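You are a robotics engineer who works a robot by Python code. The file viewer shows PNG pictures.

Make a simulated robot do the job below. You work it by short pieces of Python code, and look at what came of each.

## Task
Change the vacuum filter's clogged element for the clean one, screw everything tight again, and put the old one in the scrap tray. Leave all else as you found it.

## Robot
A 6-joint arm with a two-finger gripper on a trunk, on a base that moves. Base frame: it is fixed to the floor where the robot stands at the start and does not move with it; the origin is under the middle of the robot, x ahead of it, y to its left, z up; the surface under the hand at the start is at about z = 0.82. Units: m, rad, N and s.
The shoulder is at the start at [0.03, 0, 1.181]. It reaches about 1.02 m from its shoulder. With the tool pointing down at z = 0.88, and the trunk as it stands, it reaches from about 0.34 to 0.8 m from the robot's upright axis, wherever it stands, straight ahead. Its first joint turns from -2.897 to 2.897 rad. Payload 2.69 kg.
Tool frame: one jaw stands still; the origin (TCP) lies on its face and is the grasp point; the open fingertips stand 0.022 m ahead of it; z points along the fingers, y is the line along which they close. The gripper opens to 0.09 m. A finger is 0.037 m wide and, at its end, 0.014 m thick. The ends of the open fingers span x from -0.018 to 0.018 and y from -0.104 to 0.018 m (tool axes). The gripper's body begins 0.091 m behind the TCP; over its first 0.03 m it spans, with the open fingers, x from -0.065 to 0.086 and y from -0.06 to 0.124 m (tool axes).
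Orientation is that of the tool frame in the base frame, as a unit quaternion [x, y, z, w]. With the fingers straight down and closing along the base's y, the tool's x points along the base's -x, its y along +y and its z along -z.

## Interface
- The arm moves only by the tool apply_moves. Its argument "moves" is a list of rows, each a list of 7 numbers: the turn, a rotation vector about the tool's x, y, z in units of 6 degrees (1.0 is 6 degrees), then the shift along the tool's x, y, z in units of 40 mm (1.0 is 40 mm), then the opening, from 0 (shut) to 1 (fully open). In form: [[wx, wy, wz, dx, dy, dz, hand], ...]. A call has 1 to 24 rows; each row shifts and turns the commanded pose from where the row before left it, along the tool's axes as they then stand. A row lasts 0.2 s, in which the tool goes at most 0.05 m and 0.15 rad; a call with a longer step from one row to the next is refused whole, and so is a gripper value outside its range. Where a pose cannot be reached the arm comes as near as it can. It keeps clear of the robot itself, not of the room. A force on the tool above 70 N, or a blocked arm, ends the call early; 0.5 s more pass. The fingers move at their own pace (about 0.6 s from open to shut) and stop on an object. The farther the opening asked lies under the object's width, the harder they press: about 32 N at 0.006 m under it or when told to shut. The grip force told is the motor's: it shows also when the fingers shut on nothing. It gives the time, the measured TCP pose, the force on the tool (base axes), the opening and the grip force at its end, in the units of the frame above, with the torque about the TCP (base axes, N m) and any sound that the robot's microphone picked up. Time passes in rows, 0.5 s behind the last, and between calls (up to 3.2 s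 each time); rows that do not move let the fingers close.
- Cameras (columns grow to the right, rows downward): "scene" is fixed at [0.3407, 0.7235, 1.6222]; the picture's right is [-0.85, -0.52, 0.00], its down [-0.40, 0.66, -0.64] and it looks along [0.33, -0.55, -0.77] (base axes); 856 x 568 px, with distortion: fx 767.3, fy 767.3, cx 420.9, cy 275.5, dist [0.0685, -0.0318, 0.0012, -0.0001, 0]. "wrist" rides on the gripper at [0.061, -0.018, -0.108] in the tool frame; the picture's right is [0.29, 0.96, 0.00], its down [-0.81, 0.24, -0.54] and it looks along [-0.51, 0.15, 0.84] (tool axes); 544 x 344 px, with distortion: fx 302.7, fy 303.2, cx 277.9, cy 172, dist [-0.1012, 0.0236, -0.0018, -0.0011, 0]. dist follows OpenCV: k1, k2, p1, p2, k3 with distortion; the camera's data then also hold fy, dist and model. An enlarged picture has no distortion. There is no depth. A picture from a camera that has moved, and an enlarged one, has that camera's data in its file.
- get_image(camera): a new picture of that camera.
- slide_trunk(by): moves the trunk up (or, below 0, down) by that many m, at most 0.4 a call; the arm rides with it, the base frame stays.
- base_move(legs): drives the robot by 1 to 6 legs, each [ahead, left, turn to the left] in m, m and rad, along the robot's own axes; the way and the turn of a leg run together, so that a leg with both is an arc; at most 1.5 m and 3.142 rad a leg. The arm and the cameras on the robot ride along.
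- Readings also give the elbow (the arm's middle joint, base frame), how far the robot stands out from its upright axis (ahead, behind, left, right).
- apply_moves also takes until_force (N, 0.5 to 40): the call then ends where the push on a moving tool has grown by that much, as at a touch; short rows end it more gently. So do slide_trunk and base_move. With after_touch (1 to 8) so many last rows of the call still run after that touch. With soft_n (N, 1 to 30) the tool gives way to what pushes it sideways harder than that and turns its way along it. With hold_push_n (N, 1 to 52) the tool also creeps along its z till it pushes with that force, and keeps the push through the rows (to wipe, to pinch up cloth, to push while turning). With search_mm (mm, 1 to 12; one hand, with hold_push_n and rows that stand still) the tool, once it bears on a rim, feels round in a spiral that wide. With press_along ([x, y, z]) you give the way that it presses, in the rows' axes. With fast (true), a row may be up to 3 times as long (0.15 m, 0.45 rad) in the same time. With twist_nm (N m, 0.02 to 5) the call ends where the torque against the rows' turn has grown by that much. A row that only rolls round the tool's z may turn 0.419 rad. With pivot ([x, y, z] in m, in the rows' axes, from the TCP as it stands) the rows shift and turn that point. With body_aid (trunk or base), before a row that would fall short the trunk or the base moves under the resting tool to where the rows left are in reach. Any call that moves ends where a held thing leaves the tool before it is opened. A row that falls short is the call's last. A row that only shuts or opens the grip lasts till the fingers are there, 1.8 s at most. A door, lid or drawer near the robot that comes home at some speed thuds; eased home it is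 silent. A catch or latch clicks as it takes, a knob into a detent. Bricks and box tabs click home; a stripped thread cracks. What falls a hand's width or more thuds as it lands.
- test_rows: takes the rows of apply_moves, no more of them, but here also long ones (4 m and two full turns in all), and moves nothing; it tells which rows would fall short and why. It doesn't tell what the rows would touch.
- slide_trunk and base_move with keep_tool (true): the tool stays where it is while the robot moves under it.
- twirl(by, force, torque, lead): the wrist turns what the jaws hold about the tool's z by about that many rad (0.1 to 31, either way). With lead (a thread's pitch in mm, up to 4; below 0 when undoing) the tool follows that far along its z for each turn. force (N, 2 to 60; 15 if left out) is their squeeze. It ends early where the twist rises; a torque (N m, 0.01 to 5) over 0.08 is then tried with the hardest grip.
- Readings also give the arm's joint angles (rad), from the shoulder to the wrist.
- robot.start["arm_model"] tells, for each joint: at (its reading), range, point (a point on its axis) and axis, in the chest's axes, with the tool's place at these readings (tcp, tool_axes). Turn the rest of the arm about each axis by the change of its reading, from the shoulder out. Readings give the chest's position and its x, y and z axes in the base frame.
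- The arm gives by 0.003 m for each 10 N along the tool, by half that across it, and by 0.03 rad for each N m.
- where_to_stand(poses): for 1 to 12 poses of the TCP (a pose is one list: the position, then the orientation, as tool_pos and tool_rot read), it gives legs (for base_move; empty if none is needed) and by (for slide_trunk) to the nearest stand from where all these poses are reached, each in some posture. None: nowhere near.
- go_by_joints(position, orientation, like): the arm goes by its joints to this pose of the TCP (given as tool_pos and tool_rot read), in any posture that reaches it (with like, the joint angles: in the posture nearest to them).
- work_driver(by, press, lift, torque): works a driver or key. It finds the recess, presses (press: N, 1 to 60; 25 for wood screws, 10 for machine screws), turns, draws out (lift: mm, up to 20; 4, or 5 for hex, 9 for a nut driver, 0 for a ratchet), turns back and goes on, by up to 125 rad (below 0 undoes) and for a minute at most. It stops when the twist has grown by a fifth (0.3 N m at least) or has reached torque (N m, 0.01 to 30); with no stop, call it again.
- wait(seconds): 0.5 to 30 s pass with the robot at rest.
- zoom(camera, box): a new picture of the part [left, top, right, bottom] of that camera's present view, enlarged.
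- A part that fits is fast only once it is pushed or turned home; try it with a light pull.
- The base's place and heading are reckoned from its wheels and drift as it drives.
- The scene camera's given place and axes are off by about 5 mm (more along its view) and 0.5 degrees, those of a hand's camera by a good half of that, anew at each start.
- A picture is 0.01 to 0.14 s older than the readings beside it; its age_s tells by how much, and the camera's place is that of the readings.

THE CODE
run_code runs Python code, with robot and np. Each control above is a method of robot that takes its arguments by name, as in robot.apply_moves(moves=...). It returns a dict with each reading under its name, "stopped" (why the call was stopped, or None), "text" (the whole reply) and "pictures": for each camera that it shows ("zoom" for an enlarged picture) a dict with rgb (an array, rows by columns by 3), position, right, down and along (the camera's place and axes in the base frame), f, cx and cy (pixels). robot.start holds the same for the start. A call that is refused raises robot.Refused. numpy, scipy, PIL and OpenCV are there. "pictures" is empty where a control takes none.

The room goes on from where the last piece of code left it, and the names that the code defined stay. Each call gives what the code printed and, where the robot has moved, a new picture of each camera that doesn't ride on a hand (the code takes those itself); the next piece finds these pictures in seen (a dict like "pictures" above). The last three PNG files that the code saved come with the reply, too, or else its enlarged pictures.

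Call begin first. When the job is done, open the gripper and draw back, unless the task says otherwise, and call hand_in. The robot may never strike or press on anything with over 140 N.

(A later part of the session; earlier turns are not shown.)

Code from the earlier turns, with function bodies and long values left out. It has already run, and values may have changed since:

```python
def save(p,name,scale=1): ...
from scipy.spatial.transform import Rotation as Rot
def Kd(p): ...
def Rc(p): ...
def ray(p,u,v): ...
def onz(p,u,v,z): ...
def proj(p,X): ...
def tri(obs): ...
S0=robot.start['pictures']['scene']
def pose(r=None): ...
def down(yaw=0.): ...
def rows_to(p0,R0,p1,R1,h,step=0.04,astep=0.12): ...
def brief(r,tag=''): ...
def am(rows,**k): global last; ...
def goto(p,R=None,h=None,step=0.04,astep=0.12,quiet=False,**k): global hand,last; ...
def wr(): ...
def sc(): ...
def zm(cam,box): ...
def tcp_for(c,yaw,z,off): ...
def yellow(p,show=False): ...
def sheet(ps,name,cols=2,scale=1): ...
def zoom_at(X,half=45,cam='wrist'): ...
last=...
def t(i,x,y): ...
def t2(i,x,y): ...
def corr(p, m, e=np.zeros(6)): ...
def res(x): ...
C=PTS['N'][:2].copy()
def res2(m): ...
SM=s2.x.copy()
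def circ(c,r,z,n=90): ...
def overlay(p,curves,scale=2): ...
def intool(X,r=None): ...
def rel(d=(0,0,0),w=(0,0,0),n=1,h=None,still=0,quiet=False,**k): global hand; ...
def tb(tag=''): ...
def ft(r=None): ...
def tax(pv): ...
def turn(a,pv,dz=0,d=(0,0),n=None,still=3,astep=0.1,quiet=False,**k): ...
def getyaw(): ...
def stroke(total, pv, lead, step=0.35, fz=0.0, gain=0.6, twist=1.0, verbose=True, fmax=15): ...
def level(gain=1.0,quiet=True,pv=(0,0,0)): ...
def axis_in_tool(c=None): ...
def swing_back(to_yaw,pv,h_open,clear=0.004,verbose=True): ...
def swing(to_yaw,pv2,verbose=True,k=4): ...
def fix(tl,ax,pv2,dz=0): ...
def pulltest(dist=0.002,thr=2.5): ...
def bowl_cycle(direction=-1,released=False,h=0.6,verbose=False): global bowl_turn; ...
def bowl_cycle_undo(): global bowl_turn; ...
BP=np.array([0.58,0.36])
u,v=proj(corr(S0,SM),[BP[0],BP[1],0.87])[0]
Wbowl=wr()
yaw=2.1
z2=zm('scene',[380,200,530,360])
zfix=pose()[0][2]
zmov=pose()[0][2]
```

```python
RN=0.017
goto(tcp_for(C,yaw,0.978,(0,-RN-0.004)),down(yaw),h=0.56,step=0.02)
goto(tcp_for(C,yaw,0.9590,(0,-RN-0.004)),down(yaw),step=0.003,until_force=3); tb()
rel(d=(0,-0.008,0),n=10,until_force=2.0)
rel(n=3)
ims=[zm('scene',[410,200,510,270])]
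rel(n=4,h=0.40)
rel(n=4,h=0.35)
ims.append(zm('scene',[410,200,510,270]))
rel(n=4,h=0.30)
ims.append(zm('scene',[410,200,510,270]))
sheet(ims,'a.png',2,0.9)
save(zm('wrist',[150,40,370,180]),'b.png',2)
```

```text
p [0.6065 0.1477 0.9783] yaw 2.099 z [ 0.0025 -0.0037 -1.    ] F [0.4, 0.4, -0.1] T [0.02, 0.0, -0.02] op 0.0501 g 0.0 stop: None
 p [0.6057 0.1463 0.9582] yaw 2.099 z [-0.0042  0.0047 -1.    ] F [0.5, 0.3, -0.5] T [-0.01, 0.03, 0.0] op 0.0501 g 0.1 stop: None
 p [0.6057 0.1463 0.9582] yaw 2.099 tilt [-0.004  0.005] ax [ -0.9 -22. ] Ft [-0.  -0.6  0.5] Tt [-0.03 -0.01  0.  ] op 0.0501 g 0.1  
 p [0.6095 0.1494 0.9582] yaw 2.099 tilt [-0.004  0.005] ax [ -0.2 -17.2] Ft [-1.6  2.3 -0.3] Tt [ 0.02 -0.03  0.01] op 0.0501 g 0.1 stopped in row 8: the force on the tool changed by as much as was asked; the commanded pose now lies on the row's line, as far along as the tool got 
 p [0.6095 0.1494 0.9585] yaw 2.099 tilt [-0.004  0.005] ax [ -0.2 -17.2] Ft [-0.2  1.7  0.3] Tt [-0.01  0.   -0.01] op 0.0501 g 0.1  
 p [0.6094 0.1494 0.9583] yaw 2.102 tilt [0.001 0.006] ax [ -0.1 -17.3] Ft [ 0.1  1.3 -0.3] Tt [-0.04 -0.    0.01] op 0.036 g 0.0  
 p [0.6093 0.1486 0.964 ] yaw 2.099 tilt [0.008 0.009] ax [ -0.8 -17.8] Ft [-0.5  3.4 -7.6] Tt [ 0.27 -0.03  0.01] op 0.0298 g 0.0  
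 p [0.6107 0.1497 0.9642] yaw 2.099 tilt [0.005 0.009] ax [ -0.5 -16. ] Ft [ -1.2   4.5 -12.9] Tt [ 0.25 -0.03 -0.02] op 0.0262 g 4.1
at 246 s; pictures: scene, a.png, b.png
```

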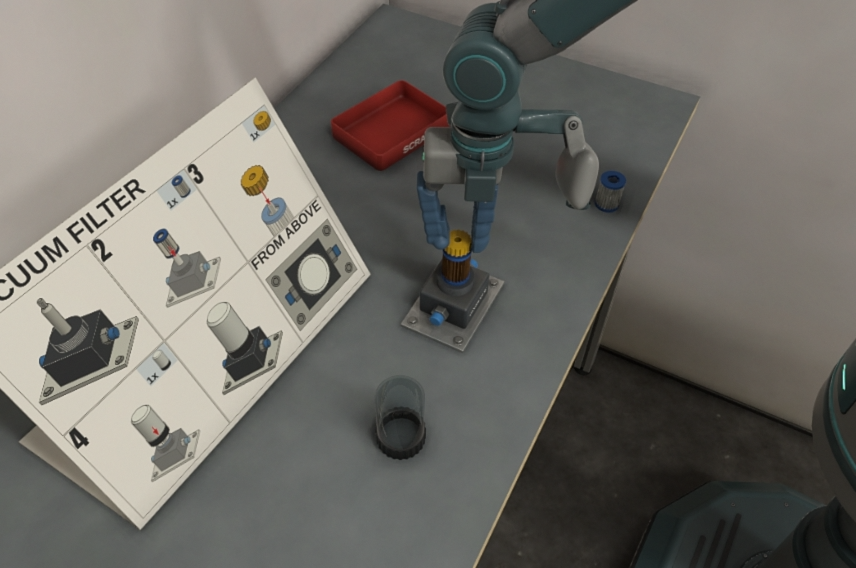

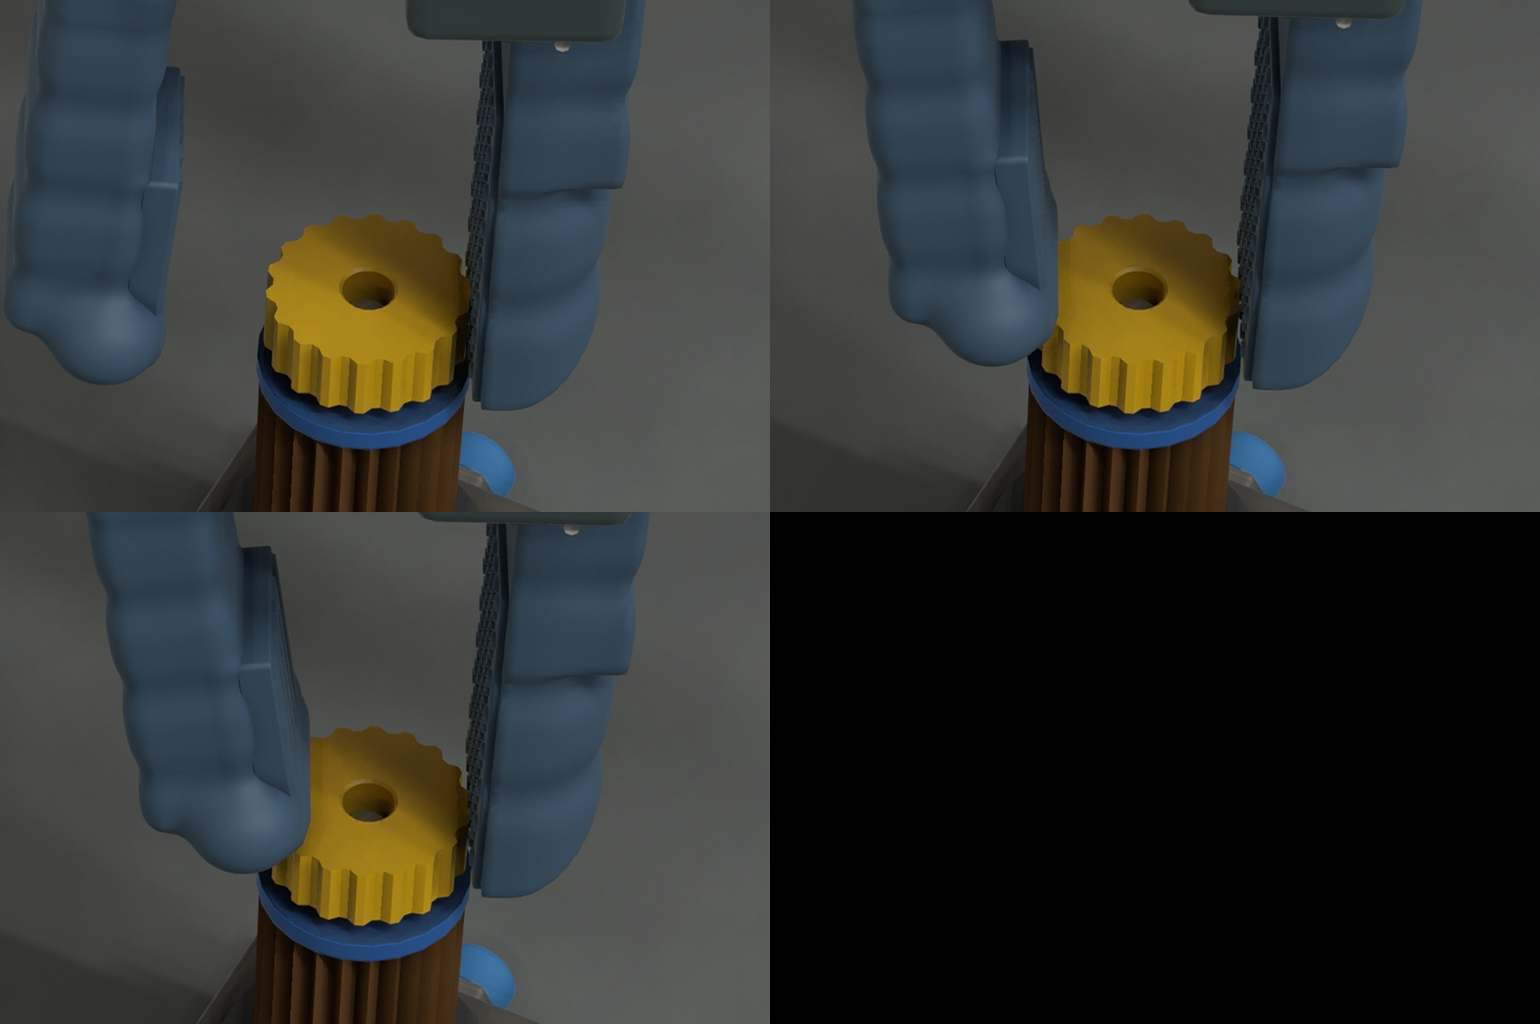

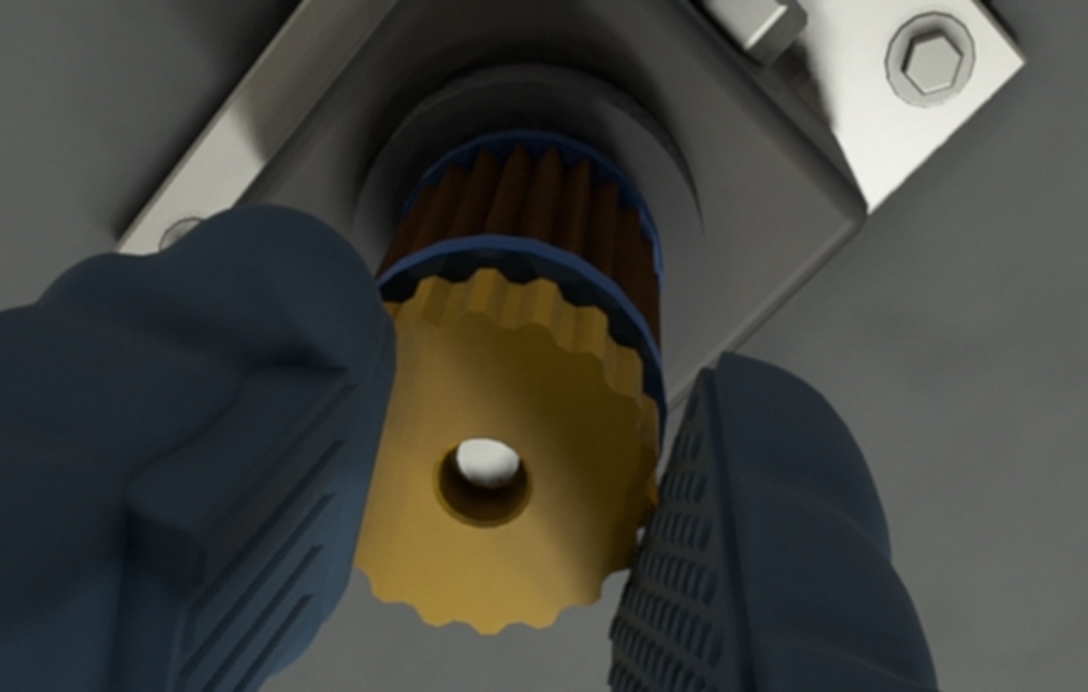

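```python
rel(d=(0,0.002,-0.012),n=2)
rel(n=2,h=0.56)
ALPHA=np.radians(9)
def Rtool(yaw,al=None): return down(yaw)*Rot.from_euler('x',-(ALPHA if al is None else al))
def nutpose(c,ztop,yaw,s,h,x=0.0):
    # TCP lies s beside and h above the nut's top centre
    return np.array([c[0],c[1],ztop])+down(yaw).apply([x,s,-h]),Rtool(yaw)
def getyaw():
    M=pose()[1].as_matrix(); y=np.arctan2(-M[1,0],-M[0,0])
    return y if y>-2.6 else y+2*np.pi
def V(): return pose()[1]*Rot.from_euler('x',ALPHA)
def ftv(pv=None):
    F,T=ft()
    if pv is not None: T=T-np.cross(pv,F)
    Q=Rot.from_euler('x',-ALPHA); return Q.apply(F),Q.apply(T)
def vb(tag='',c=None):
    c=C if c is None else c
    p,R=pose(); Vv=V(); F,T=ftv(PVN)
    a=down(getyaw()).inv().apply([c[0]-p[0],c[1]-p[1],0])[:2]*1000
    print(tag,'z %.4f yaw %.3f'%(p[2],getyaw()),'tilt',Vv.as_matrix()[:2,2].round(3),'ax',a.round(1),'F',F.round(1),'T',T.round(2),'op',last['opening'],'g',last['grasp_force'],(last['stopped'] or '')[:70],{k:v for k,v in last.items() if 'sound' in k or 'hear' in k} or '')
def toT(v): return Rot.from_euler('x',ALPHA).apply(v)
def vrel(d=(0,0,0),w=(0,0,0),n=1,quiet=False,pv=None,**k):
    if pv is not None: k['pivot']=[float(x) for x in pv]
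    r=rel(d=toT(d),w=toT(w),n=n,quiet=True,**k)
    if not quiet: vb()
    return r
ZN=0.948
PVN=toT([0,-0.0154,0.0104+0.006])
goto(*nutpose(C,ZN,yaw,0.0154+0.004,0.03),step=0.02,astep=0.06); vb()
goto(*nutpose(C,ZN,yaw,0.0154+0.004,0.0095),step=0.003,until_force=3); vb()
vrel(d=(0,-0.008,0),n=10,until_force=2.0)
ims=[zm('scene',[410,200,510,270])]
vrel(n=4,h=0.44)
vrel(n=4,h=0.40)
ims.append(zm('scene',[410,200,510,270]))
sheet(ims,'a.png',2,0.9)
```

```text
p [0.6082 0.1497 0.9681] yaw 2.099 tilt [-0.     0.007] ax [  0.7 -18.2] Ft [0.4 0.3 0.6] Tt [ 0.02 -0.01 -0.  ] op 0.0261 g 0.0 stopped in row 2: the held thing left the tool; the commanded pose is now the measured one 
 p [0.608  0.1496 0.9673] yaw 2.099 tilt [0.    0.004] ax [  0.8 -18.4] Ft [-0.1 -0.  -0. ] Tt [ 0.03 -0.04  0.03] op 0.0503 g 0.1  
 p [0.6086 0.1484 0.9783] yaw 2.098 z [-0.1385 -0.0768 -0.9874] F [-1.5, -0.2, 0.8] T [0.02, -0.02, 0.04] op 0.0503 g 0.1 stop: None
 z 0.9783 yaw 2.097 tilt [-0.003  0.002] ax [ -0.6 -18.5] F [-0.6  1.4 -0.8] T [ 0.04  0.   -0.03] op 0.0503 g 0.1  
 p [0.606  0.1482 0.958 ] yaw 2.098 z [-0.1385 -0.0768 -0.9874] F [0.4, -0.2, 0.2] T [0.03, 0.0, 0.02] op 0.0503 g 0.1 stop: None
 z 0.9580 yaw 2.097 tilt [-0.003  0.002] ax [  0.5 -20.8] F [ 0.4 -0.2 -0.2] T [ 0.01 -0.03 -0.03] op 0.0503 g 0.1  
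 z 0.9569 yaw 2.097 tilt [-0.003  0.002] ax [  0.4 -15.6] F [-0.1  2.6 -0.5] T [ 0.05 -0.02  0.03] op 0.0503 g 0.1 stopped in row 9: the force on the tool changed by as much as was aske 
 z 0.9571 yaw 2.105 tilt [-0.003 -0.   ] ax [  0.2 -15.5] F [-0.2  1.9 -0.1] T [ 0.01 -0.02  0.03] op 0.0394 g 0.0  
 z 0.9570 yaw 2.105 tilt [0.004 0.003] ax [  0.  -15.6] F [-0.2  1.7 -1.2] T [-0.    0.04  0.  ] op 0.0365 g 0.0
at 255 s; pictures: scene, a.png
```

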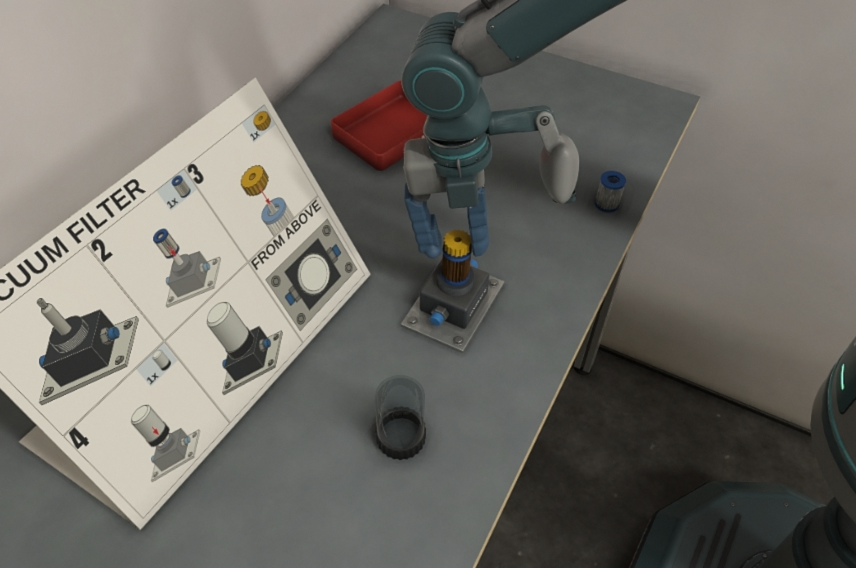

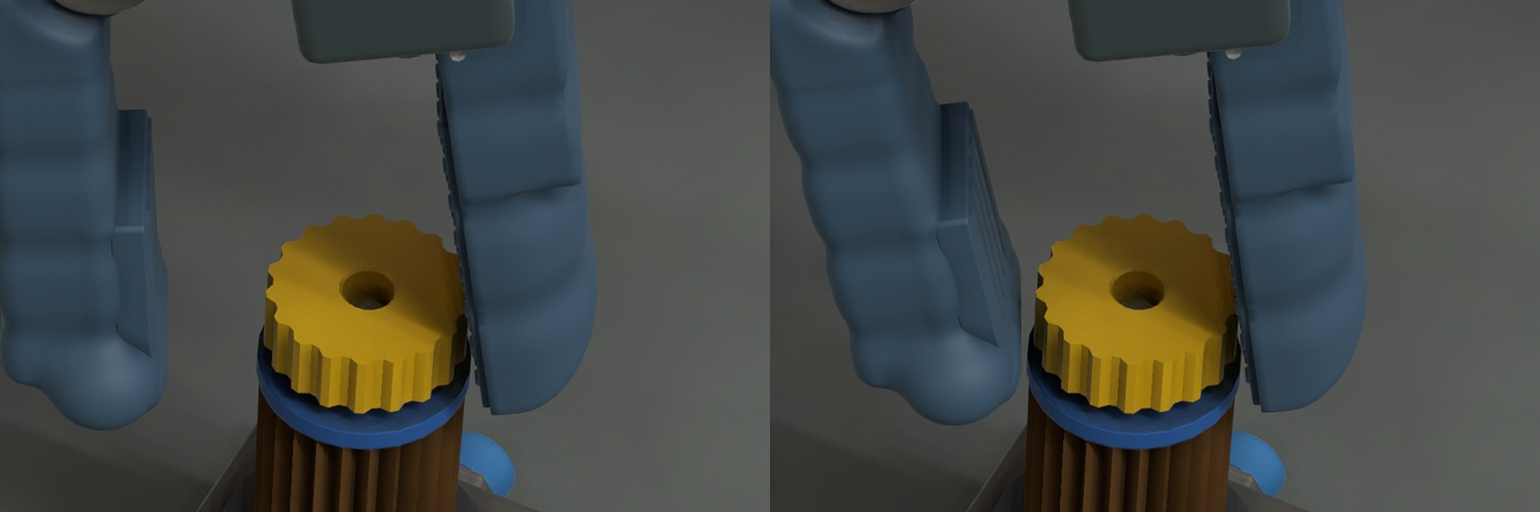

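```python
for h in [0.36,0.32,0.28]:
    vrel(n=4,h=h)
    if abs(ftv()[0][2])>5: break
save(zm('scene',[410,200,510,270]),'a.png')
save(zm('wrist',[150,40,370,180]),'b.png',2)
```

```text
z 0.9571 yaw 2.107 tilt [-0.002  0.002] ax [  0.1 -15.5] F [ 0.5 -0.  -0.6] T [ 0.   -0.01  0.  ] op 0.0337 g 4.3  
 z 0.9578 yaw 2.105 tilt [0.004 0.003] ax [ -0.4 -13.4] F [ 1.1 -1.6 -0.5] T [-0.03 -0.02 -0.01] op 0.0329 g 18.7  
 z 0.9578 yaw 2.105 tilt [0.004 0.003] ax [ -0.4 -13.3] F [ 0.9 -2.8 -0.7] T [-0.05 -0.02  0.05] op 0.0323 g 31.6
at 258 s; pictures: scene, a.png, b.png
```

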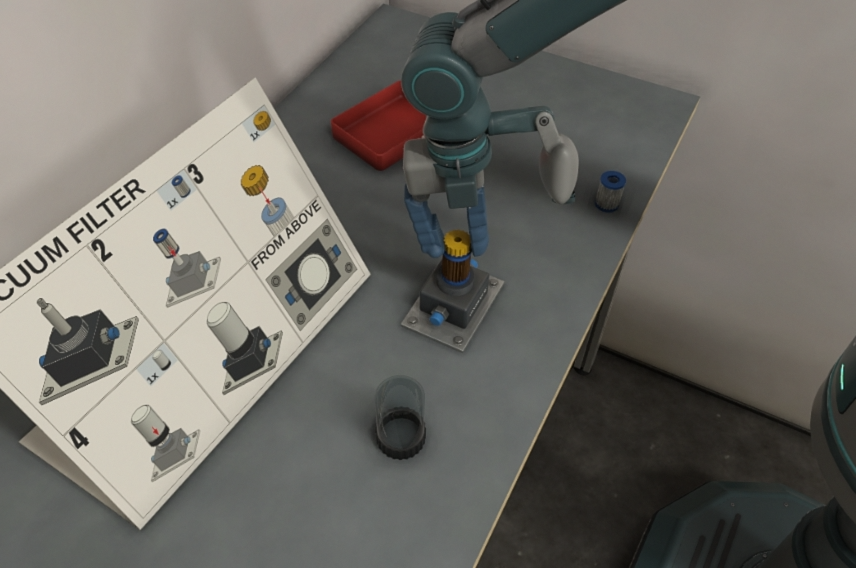

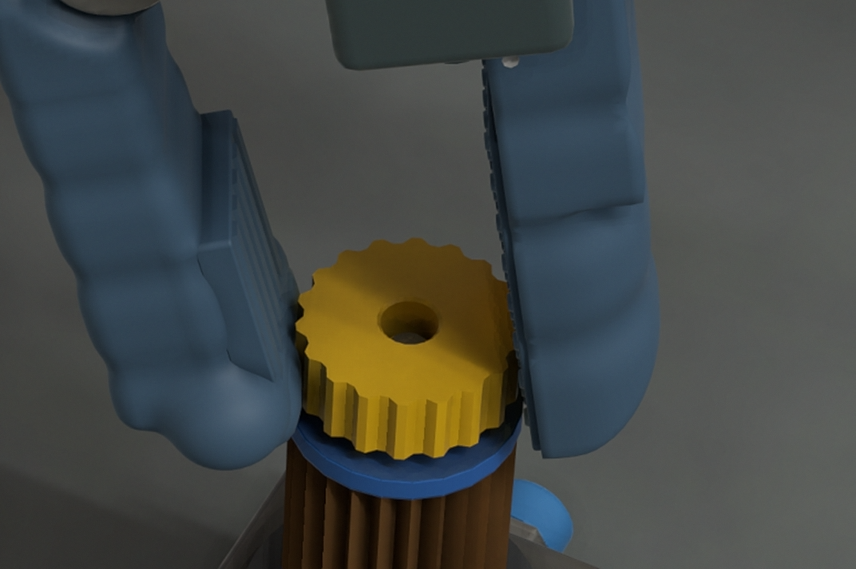

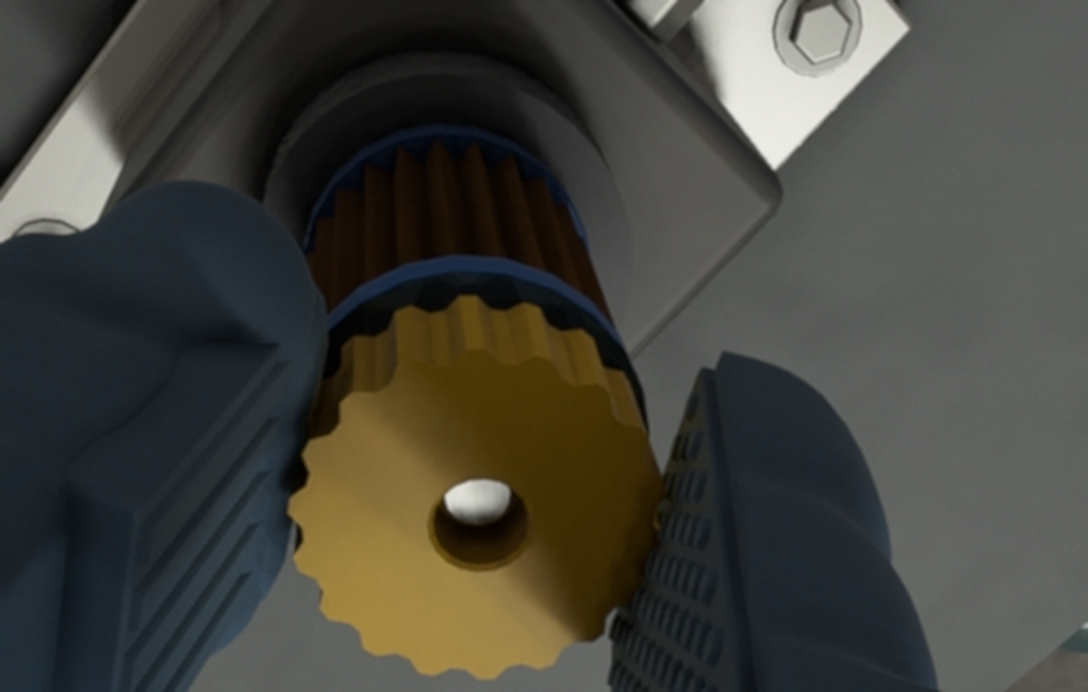

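```python
SN=0.0147
PVN=toT([0,-SN,0.0095+0.006])
Wnut_ref=zm('wrist',[150,40,370,180]); nut_ref=last
ims=[Wnut_ref]
vrel(d=(0,-0.0004,0),still=2)
y0=getyaw()
for i in range(5):
    vrel(w=(0,0,-0.06),n=2,still=3,pv=PVN,twist_nm=1.0)
    ims.append(zm('wrist',[150,40,370,180]))
    if last['stopped']: break
nut_turn=getyaw()-y0
sheet(ims,'a.png',3,0.9)
```

```text
z 0.9578 yaw 2.105 tilt [0.005 0.002] ax [ -0.4 -13.3] F [ 0.8 -2.7 -1. ] T [-0.05  0.   -0.  ] op 0.0323 g 31.2  
 z 0.9573 yaw 2.158 tilt [ 0.007 -0.001] ax [ -0.7 -14.1] F [ 0.  -2.5 -0.8] T [-0.02  0.01  0.08] op 0.0323 g 31.3  
 z 0.9576 yaw 2.217 tilt [ 0.008 -0.001] ax [ -0.3 -14.8] F [ 0.2 -2.6 -0.9] T [ 0.03 -0.    0.12] op 0.0323 g 30.8  
 z 0.9575 yaw 2.284 tilt [0.007 0.002] ax [ -0.5 -14.6] F [-0.4 -3.1 -0.2] T [-0.01  0.03  0.08] op 0.0323 g 31.0  
 z 0.9577 yaw 2.340 tilt [0.01  0.001] ax [ -0.6 -13.6] F [ 1.3 -3.2 -0. ] T [-0.01 -0.03  0.05] op 0.0323 g 31.1  
 z 0.9574 yaw 2.397 tilt [ 0.009 -0.001] ax [  0.2 -13. ] F [ 2.5 -2.5 -0.3] T [ 0.02 -0.    0.09] op 0.0323 g 30.8
at 265 s; pictures: scene, a.png
```

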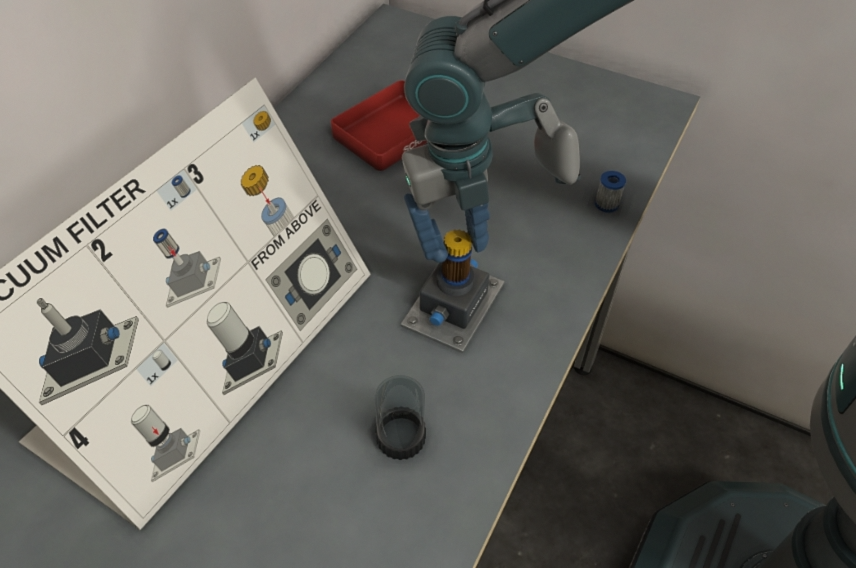

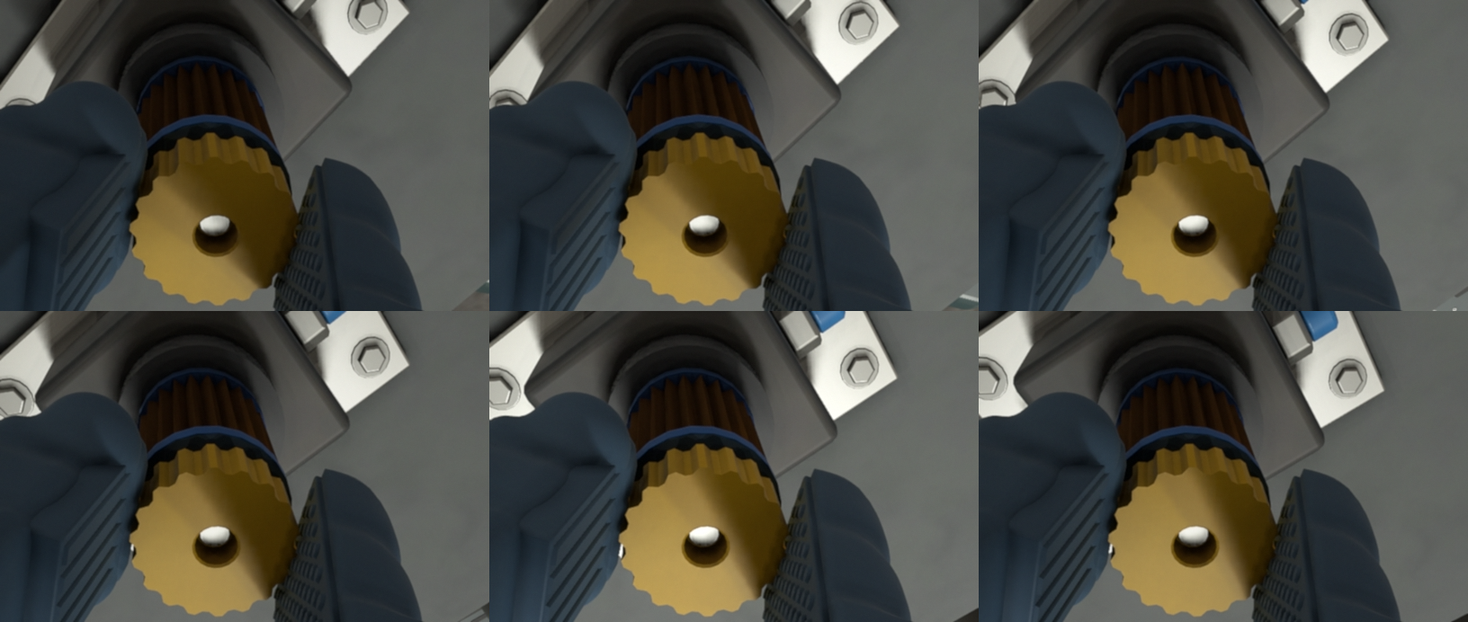

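```python
NP=0.00125
def nstroke(total,step=0.52,fz=0.0,gain=0.6,twist=0.6,fmax=14,verbose=True,stopfree=False,lead=None):
    global nut_turn
    lead=NP if lead is None else lead
    n=int(np.ceil(abs(total)/step-1e-6)); a=total/n; z0=pose()[0][2]; t0=nut_turn
    for i in range(n):
        F,T=ftv()
        d=np.clip(gain*F[:2]*0.00015,-0.001,0.001); dz=np.clip(gain*(F[2]-fz)*0.0004,-0.001,0.001)
        y0=getyaw()
        vrel(d=(d[0],d[1],lead*a/2/np.pi+dz),w=(0,0,a),n=int(np.ceil(abs(a)/0.12)),still=3,pv=PVN,twist_nm=twist,quiet=True)
        nut_turn+=getyaw()-y0
        if verbose: vb('   t%.2f'%(nut_turn/2/np.pi))
        if last['stopped'] or np.linalg.norm(ftv()[0])>fmax: return 'stop'
    return 'ok'
def nrelease(clear=0.004):
    vrel(n=2,h=0.52,quiet=True); vrel(d=(0,clear,0),quiet=True)
def nswing(to_yaw,ztar,clear=0.004,k=4):
    pv=toT([0,-SN-clear,0.0155]); a=getyaw()-to_yaw; tl=[];ax=[];zs=[]
    for i in range(k):
        vrel(w=(0,0,a/k),n=int(np.ceil(abs(a/k)/0.14)),pv=pv,quiet=True)
        if last['stopped']: raise RuntimeError(last['stopped'])
        p,R=pose(); tl.append(V().as_matrix()[:2,2]); ax.append((p+R.apply(pv))[:2]-C); zs.append(p[2])
    t=np.mean(tl,0); a=np.mean(ax,0); p,R=pose()
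    wt=R.inv().apply(np.cross([t[0],t[1],-1.],[0,0,-1.])); dt=R.inv().apply([-a[0],-a[1],ztar-np.mean(zs)])
    rel(d=dt,w=wt,pivot=[float(x) for x in pv],quiet=True)
    print('  fix tilt',t.round(4),'xy',(a*1000).round(1),'z %.1f'%((ztar-np.mean(zs))*1000))
def ngrip(clear=0.004,h=0.29):
    vrel(d=(0,-clear,0),n=2,h=0.42,quiet=True)
    vrel(n=2,h=0.35,quiet=True)
    vrel(n=4,h=h)
ZG=0.9573
nstroke(-0.35)
ims=[]
for i in range(2):
    nrelease(); nswing(0.15,ZG+nut_turn/2/np.pi*NP); ngrip()
    ims.append(zm('wrist',[150,40,370,180]))
    if not 0.031<last['opening']<0.035: break
    if nstroke(-2.6)!='ok': break
    ims.append(zm('wrist',[150,40,370,180]))
sheet(ims,'a.png',2,1)
save(zm('scene',[410,200,510,270]),'b.png')
```

```text
t0.10 z 0.9569 yaw 2.748 tilt [0.006 0.005] ax [ -0.  -14.6] F [-0.7  0.4 -0. ] T [0.06 0.01 0.02] op 0.0323 g 31.0  
  fix tilt [ 0.0022 -0.0037] xy [0.3 0.5] z 0.4
 z 0.9584 yaw 0.155 tilt [-0.002 -0.003] ax [  0.6 -15.1] F [-0.2 -1.   0.1] T [-0.09  0.05  0.04] op 0.0324 g 30.9  
   t0.19 z 0.9581 yaw 0.681 tilt [0.007 0.   ] ax [  0.4 -13.7] F [-1.5 -1.6 -1.2] T [-0.04  0.01 -0.02] op 0.0324 g 31.1  
   t0.27 z 0.9579 yaw 1.200 tilt [0.005 0.001] ax [ -0.2 -15. ] F [-0.6 -1.6 -0.4] T [-0.03 -0.01 -0.04] op 0.0324 g 31.3  
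   t0.35 z 0.9593 yaw 1.718 tilt [0.002 0.005] ax [  0.6 -13.2] F [-1.  -2.1  0.3] T [-0.01 -0.   -0.04] op 0.0324 g 31.4  
   t0.43 z 0.9581 yaw 2.243 tilt [0.002 0.005] ax [  0.3 -13.9] F [-2.5 -3.1  0.1] T [-0.01  0.02  0.04] op 0.0324 g 31.0  
   t0.52 z 0.9580 yaw 2.762 tilt [0.005 0.005] ax [ -0.9 -14. ] F [-0.7 -0.1 -1. ] T [0.04 0.02 0.01] op 0.0324 g 31.0  
  fix tilt [ 0.003  -0.0003] xy [ 0.2 -0.3] z -0.9
 z 0.9581 yaw 0.145 tilt [-0.003  0.003] ax [ -0.1 -13.5] F [ 1.3 -0.9  0.1] T [-0.02 -0.03  0.02] op 0.0327 g 31.0  
   t0.60 z 0.9567 yaw 0.673 tilt [-0.001  0.002] ax [ -0.8 -14.4] F [ 2.9 -0.4 -0.2] T [-0.   -0.02  0.05] op 0.0327 g 31.1  
   t0.68 z 0.9569 yaw 1.185 tilt [-0.001  0.001] ax [ -0.6 -14.8] F [ 1.1  0.1 -0. ] T [ 0.08 -0.04 -0.05] op 0.0327 g 31.2  
   t0.77 z 0.9562 yaw 1.710 tilt [0.002 0.001] ax [  0.3 -14.4] F [ 1.6 -2.  -0.1] T [ 0.06 -0.   -0.  ] op 0.0327 g 31.1  
   t0.85 z 0.9582 yaw 2.229 tilt [0.    0.003] ax [ -0.2 -14.4] F [ 1.7 -2.3 -1. ] T [-0.   -0.    0.03] op 0.0327 g 31.1  
   t0.93 z 0.9578 yaw 2.748 tilt [-0.001  0.002] ax [ -0.9 -14.3] F [ 2.8 -0.6 -0.1] T [ 0.06 -0.04 -0.04] op 0.0324 g 31.3
at 304 s; pictures: scene, a.png, b.png
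```

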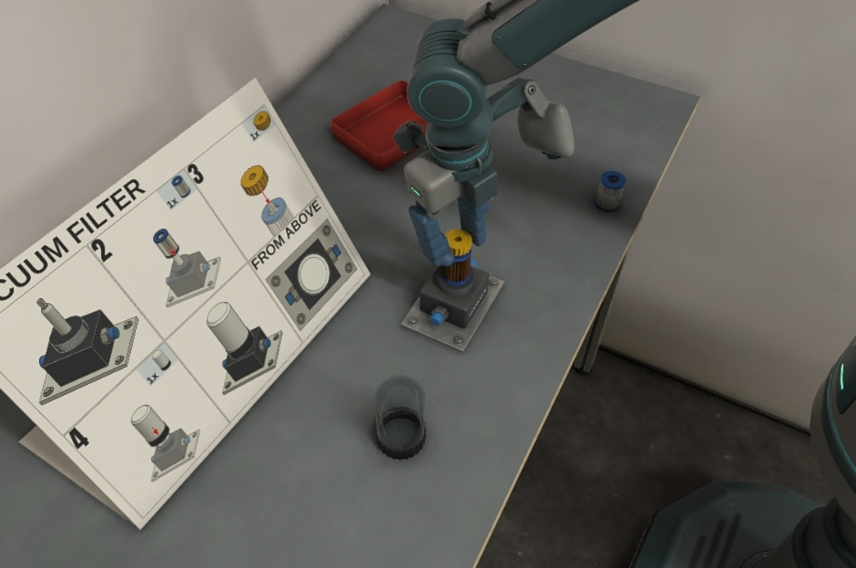

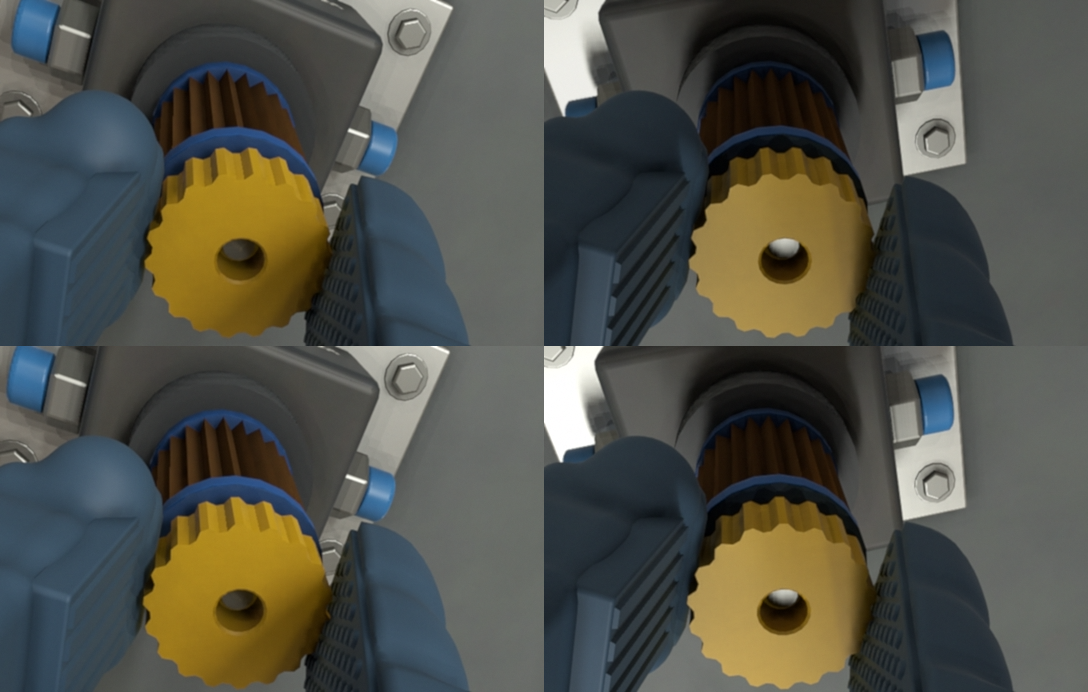

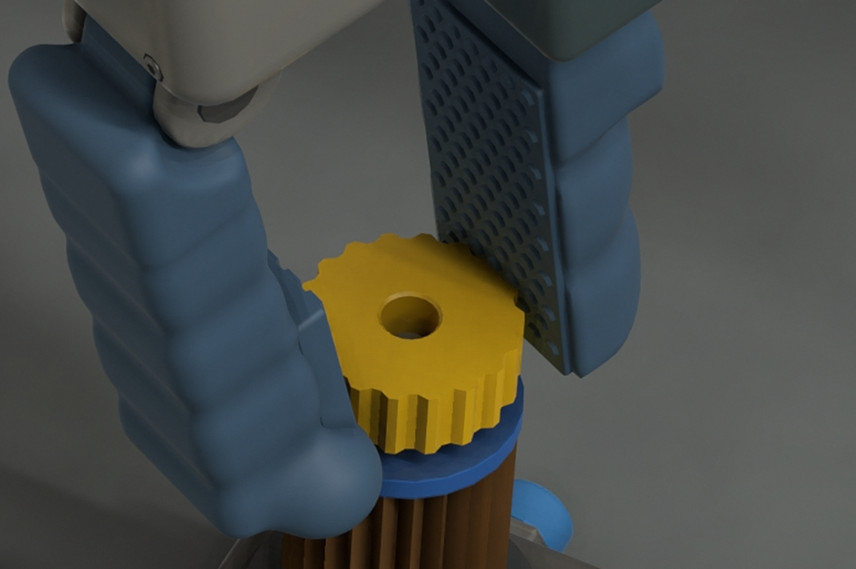

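```python
def npull(maxd=0.006,thr=3.5):
    z0=pose()[0][2]; k=0
    while k*0.001<maxd-1e-6:
        vrel(d=(0,0,-0.001),still=3,quiet=True); k+=1
        if ftv()[0][2]>thr:
            print('  held: %.1f N after %d mm, rose %.1f'%(ftv()[0][2],k,(pose()[0][2]-z0)*1000))
            vrel(d=(0,0,0.002),quiet=True); return False
    print('  FREE: %.1f N, rose %.1f mm'%(ftv()[0][2],(pose()[0][2]-z0)*1000)); vb(); return True
ims=[]
nfree=npull()
for i in range(4):
    if nfree: break
    nrelease(); nswing(0.15,ZG+nut_turn/2/np.pi*NP); ngrip()
    if not 0.031<last['opening']<0.035: break
    vrel(d=(0,0,-0.001),still=3,quiet=True)
    if nstroke(-2.6,fz=2.0)!='ok': break
    ims.append(zm('wrist',[150,40,370,180]))
    nfree=npull()
sheet(ims,'a.png',2,1)
save(zm('scene',[410,200,510,270]),'b.png')
```

```text
held: 4.7 N after 2 mm, rose 0.0
  fix tilt [-0.0039  0.0003] xy [-0.  -0.5] z 0.3
 z 0.9581 yaw 0.148 tilt [0.001 0.006] ax [  1.1 -13.8] F [ 1.3 -0.9 -1. ] T [-0.08 -0.01 -0.03] op 0.0323 g 30.3  
   t1.02 z 0.9600 yaw 0.675 tilt [0.    0.004] ax [ -1.3 -13.8] F [ 1.9 -1.4  2.8] T [ 0.07  0.01 -0.02] op 0.0323 g 30.2  
   t1.10 z 0.9594 yaw 1.198 tilt [0.001 0.003] ax [ -1.7 -14.3] F [ 3.9 -1.7  2.1] T [ 0.05 -0.07  0.04] op 0.0323 g 30.0  
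   t1.18 z 0.9592 yaw 1.714 tilt [0.001 0.003] ax [ -0.3 -13.7] F [ 1.8 -1.6  1.7] T [ 0.05 -0.05  0.  ] op 0.0323 g 30.0  
   t1.26 z 0.9585 yaw 2.230 tilt [0.001 0.   ] ax [ -0.4 -13.8] F [ 2.5 -1.4  0.2] T [ 0.02 -0.02  0.01] op 0.0323 g 29.7  
   t1.35 z 0.9587 yaw 2.754 tilt [0.001 0.004] ax [ -1.2 -14.1] F [ 3.5 -0.5  1.7] T [ 0.09 -0.01  0.07] op 0.0323 g 30.1  
  held: 4.0 N after 1 mm, rose 0.0
  fix tilt [0.0022 0.0024] xy [-0.1 -0.4] z -0.2
 z 0.9588 yaw 0.155 tilt [-0.002  0.007] ax [  0.1 -13.9] F [ 0.7 -2.2 -0. ] T [-0.03  0.   -0.04] op 0.0324 g 30.0  
   t1.43 z 0.9592 yaw 0.674 tilt [ 0.004 -0.001] ax [ -0.  -12.7] F [ 1.4 -3.5  1.5] T [0.17 0.01 0.03] op 0.0324 g 30.1  
   t1.51 z 0.9592 yaw 1.191 tilt [ 0.003 -0.   ] ax [ -0.6 -14.1] F [ 2.3 -0.5  2.6] T [ 0.03 -0.03  0.01] op 0.0324 g 29.3  
   t1.59 z 0.9597 yaw 1.713 tilt [ 0.001 -0.   ] ax [ -1.1 -13.7] F [2.3 1.4 2.1] T [ 0.11 -0.02 -0.01] op 0.0324 g 29.9  
   t1.68 z 0.9600 yaw 2.234 tilt [0.001 0.001] ax [ -0.2 -13.6] F [1.2 1.6 3. ] T [ 0.1  -0.02  0.  ] op 0.0324 g 29.8  
   t1.76 z 0.9595 yaw 2.748 tilt [0.001 0.002] ax [ -0.1 -14.5] F [0.8 0.5 0.1] T [ 0.06 -0.04 -0.02] op 0.0324 g 30.1  
  held: 4.5 N after 2 mm, rose 0.0
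  fix tilt [0.0004 0.0005] xy [-0. -1.] z -1.8
 z 0.9587 yaw 0.153 tilt [-0.     0.006] ax [  0.3 -15. ] F [ 1.1 -1.6 -0.2] T [-0.05  0.    0.  ] op 0.0326 g 30.9  
   t1.84 z 0.9603 yaw 0.673 tilt [0.001 0.002] ax [ -0.8 -14.5] F [ 1.8 -2.3 -0.3] T [-0.05  0.    0.04] op 0.0323 g 30.1  
   t1.92 z 0.9596 yaw 1.191 tilt [0.002 0.001] ax [ -1.2 -13.9] F [ 3.6 -2.3  1.4] T [ 0.01 -0.04  0.02] op 0.0323 g 29.3  
   t2.01 z 0.9592 yaw 1.707 tilt [ 0.001 -0.003] ax [  0.4 -14.6] F [ 3.6 -2.4  3.1] T [ 0.05 -0.05  0.01] op 0.0323 g 29.6  
   t2.09 z 0.9599 yaw 2.232 tilt [0.001 0.005] ax [ -0.2 -13.5] F [ 1.  -1.5  0.7] T [ 0.06 -0.04 -0.02] op 0.0323 g 29.5  
   t2.17 z 0.9607 yaw 2.756 tilt [-0.005  0.007] ax [ -1.3 -14.6] F [ 0.3 -1.9  3. ] T [ 0.07 -0.01 -0.01] op 0.0323 g 29.4  
  held: 5.9 N after 1 mm, rose 0.0
  fix tilt [0.0011 0.0035] xy [ 1.3 -0.3] z -0.4
 z 0.9607 yaw 0.151 tilt [-0.001  0.005] ax [  1.1 -14.6] F [-2.3 -0.7  0.2] T [-0.08  0.02 -0.03] op 0.0325 g 30.2  
   t2.26 z 0.9604 yaw 0.675 tilt [-0.003  0.001] ax [ -0.  -15.1] F [-0.9 -1.6 -0.4] T [-0.04 -0.04  0.  ] op 0.0325 g 30.0  
   t2.34 z 0.9597 yaw 1.188 tilt [-0.001  0.004] ax [  0.4 -14.7] F [ 0.4 -4.2  1.4] T [-0.03  0.03  0.03] op 0.0325 g 30.1  
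   t2.42 z 0.9602 yaw 1.710 tilt [-0.002  0.002] ax [ -0.7 -14.1] F [ 0.9 -2.7  3. ] T [ 0.06 -0.02  0.03] op 0.0325 g 30.1  
   t2.50 z 0.9609 yaw 2.229 tilt [-0.     0.001] ax [ -0.9 -14.3] F [1.3 0.6 0.6] T [ 0.05  0.   -0.02] op 0.0325 g 29.6  
   t2.59 z 0.9587 yaw 2.750 tilt [-0.003  0.003] ax [ -0.5 -13.7] F [2.  0.4 0.1] T [ 0.06  0.   -0.05] op 0.0325 g 30.0  
  held: 6.1 N after 2 mm, rose 0.0
at 394 s; pictures: scene, a.png, b.png
```

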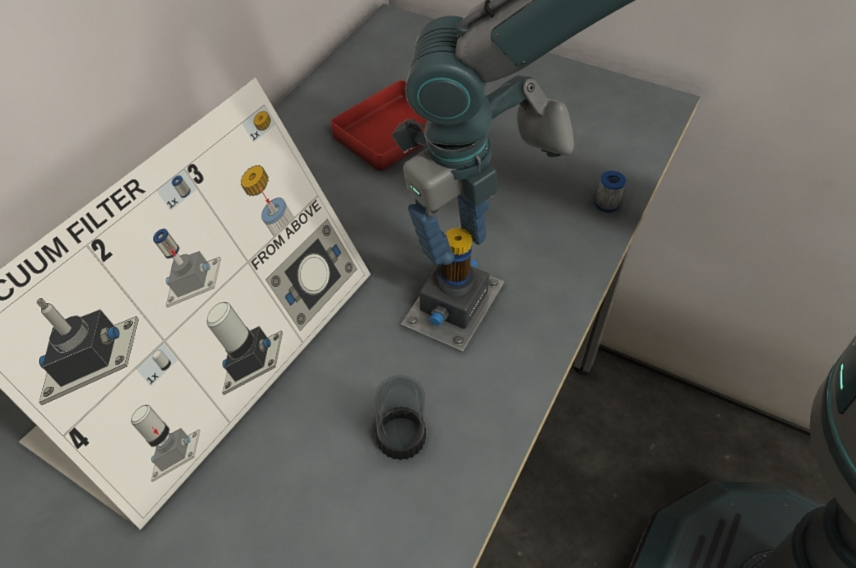

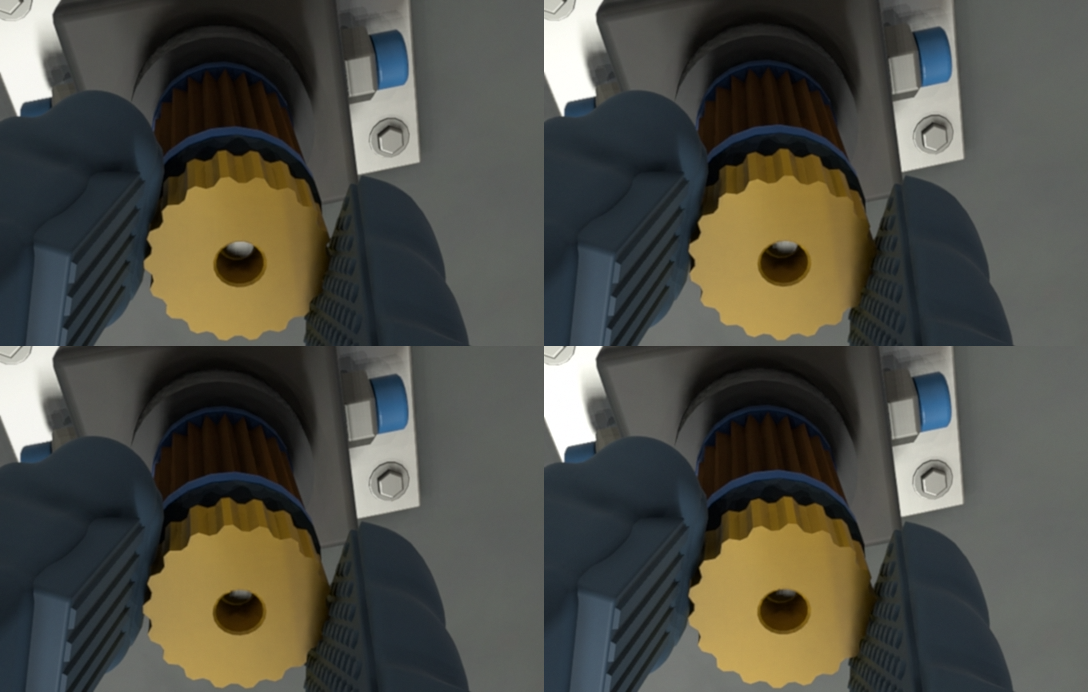

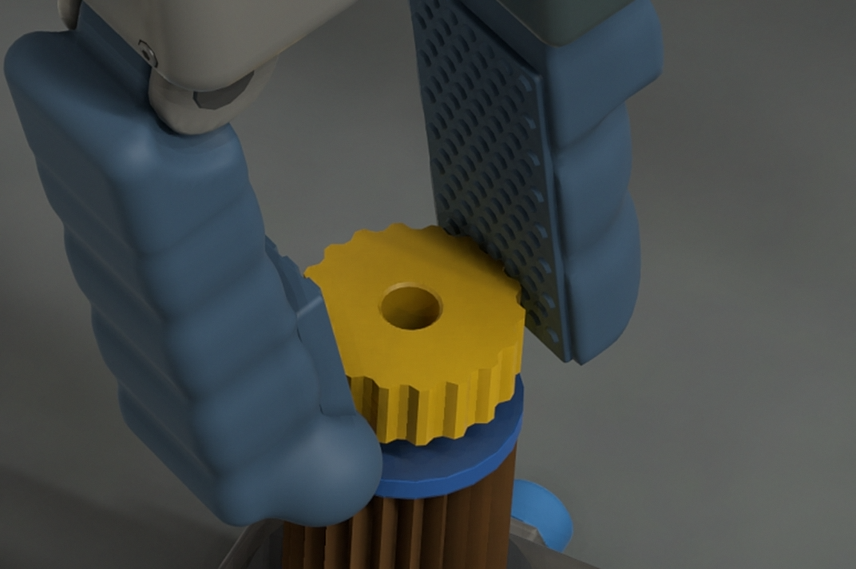

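```python
ims=[]
for i in range(4):
    if nfree: break
    nrelease(); nswing(0.15,ZG+nut_turn/2/np.pi*NP); ngrip()
    if not 0.031<last['opening']<0.035: break
    vrel(d=(0,0,-0.001),still=3,quiet=True)
    if nstroke(-2.6,fz=2.0)!='ok': break
    ims.append(zm('wrist',[150,40,370,180]))
    nfree=npull()
sheet(ims,'a.png',2,1)
save(zm('scene',[410,200,510,270]),'b.png')
```

```text
fix tilt [0.0009 0.0005] xy [0.2 0.3] z -1.9
 z 0.9598 yaw 0.157 tilt [-0.002 -0.001] ax [ -0.  -14.4] F [ 1.3 -1.7 -0.1] T [-0.09 -0.04 -0.03] op 0.0326 g 30.3  
   t2.67 z 0.9600 yaw 0.677 tilt [ 0.003 -0.001] ax [  0.1 -14.8] F [ 3.2 -0.5  2.8] T [0.02 0.   0.03] op 0.0326 g 30.1  
   t2.75 z 0.9599 yaw 1.193 tilt [ 0.001 -0.001] ax [  0.2 -13.2] F [ 1.  -1.   3.6] T [ 0.03 -0.01 -0.01] op 0.0326 g 30.4  
   t2.83 z 0.9604 yaw 1.710 tilt [-0.    -0.002] ax [ -0.3 -13.7] F [ 0.8 -0.4  0. ] T [ 0.02 -0.04 -0.01] op 0.0326 g 30.1  
   t2.92 z 0.9611 yaw 2.232 tilt [0.    0.003] ax [ -0.7 -13.4] F [ 1.3 -2.1  0.4] T [ 0.01  0.02 -0.03] op 0.0326 g 29.5  
   t3.00 z 0.9612 yaw 2.754 tilt [-0.001  0.002] ax [ -0.9 -14.5] F [ 1.  -2.2  2.6] T [0.02 0.03 0.01] op 0.0326 g 30.5  
  held: 5.2 N after 1 mm, rose 0.0
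  fix tilt [-0.0033  0.0016] xy [ 0.4 -0.3] z 0.4
 z 0.9616 yaw 0.154 tilt [0.004 0.008] ax [ -0.6 -14. ] F [-0.5  3.  -0.7] T [-0.06  0.01  0.01] op 0.0323 g 29.8  
   t3.08 z 0.9626 yaw 0.668 tilt [ 0.004 -0.001] ax [ -1.3 -15.2] F [-0.8 -0.7 -0.3] T [-0.02  0.03  0.  ] op 0.0323 g 29.7  
   t3.17 z 0.9628 yaw 1.192 tilt [-0.001  0.005] ax [ -1.3 -14.9] F [-0.1 -0.1  0.2] T [ 0.01  0.03 -0.01] op 0.0323 g 30.0  
   t3.25 z 0.9637 yaw 1.708 tilt [-0.     0.001] ax [ -0.8 -14.4] F [-0.  -0.5  0.5] T [0.02 0.01 0.01] op 0.0323 g 29.3  
   t3.33 z 0.9619 yaw 2.232 tilt [-0.001 -0.   ] ax [ -1.4 -14.7] F [ 0.2 -0.5  0.1] T [-0.04  0.02  0.02] op 0.0323 g 29.9  
   t3.41 z 0.9635 yaw 2.752 tilt [ 0.002 -0.001] ax [ -1.2 -15.3] F [ 1.7 -1.2  0.5] T [-0.01 -0.   -0.02] op 0.0323 g 30.1  
  FREE: 0.2 N, rose 8.0 mm
 z 0.9715 yaw 2.750 tilt [ 0.001 -0.   ] ax [ -1.7 -15.2] F [-0.1  0.   0.2] T [-0.02  0.    0.04] op 0.0323 g 29.7
at 442 s; pictures: scene, a.png, b.png
```

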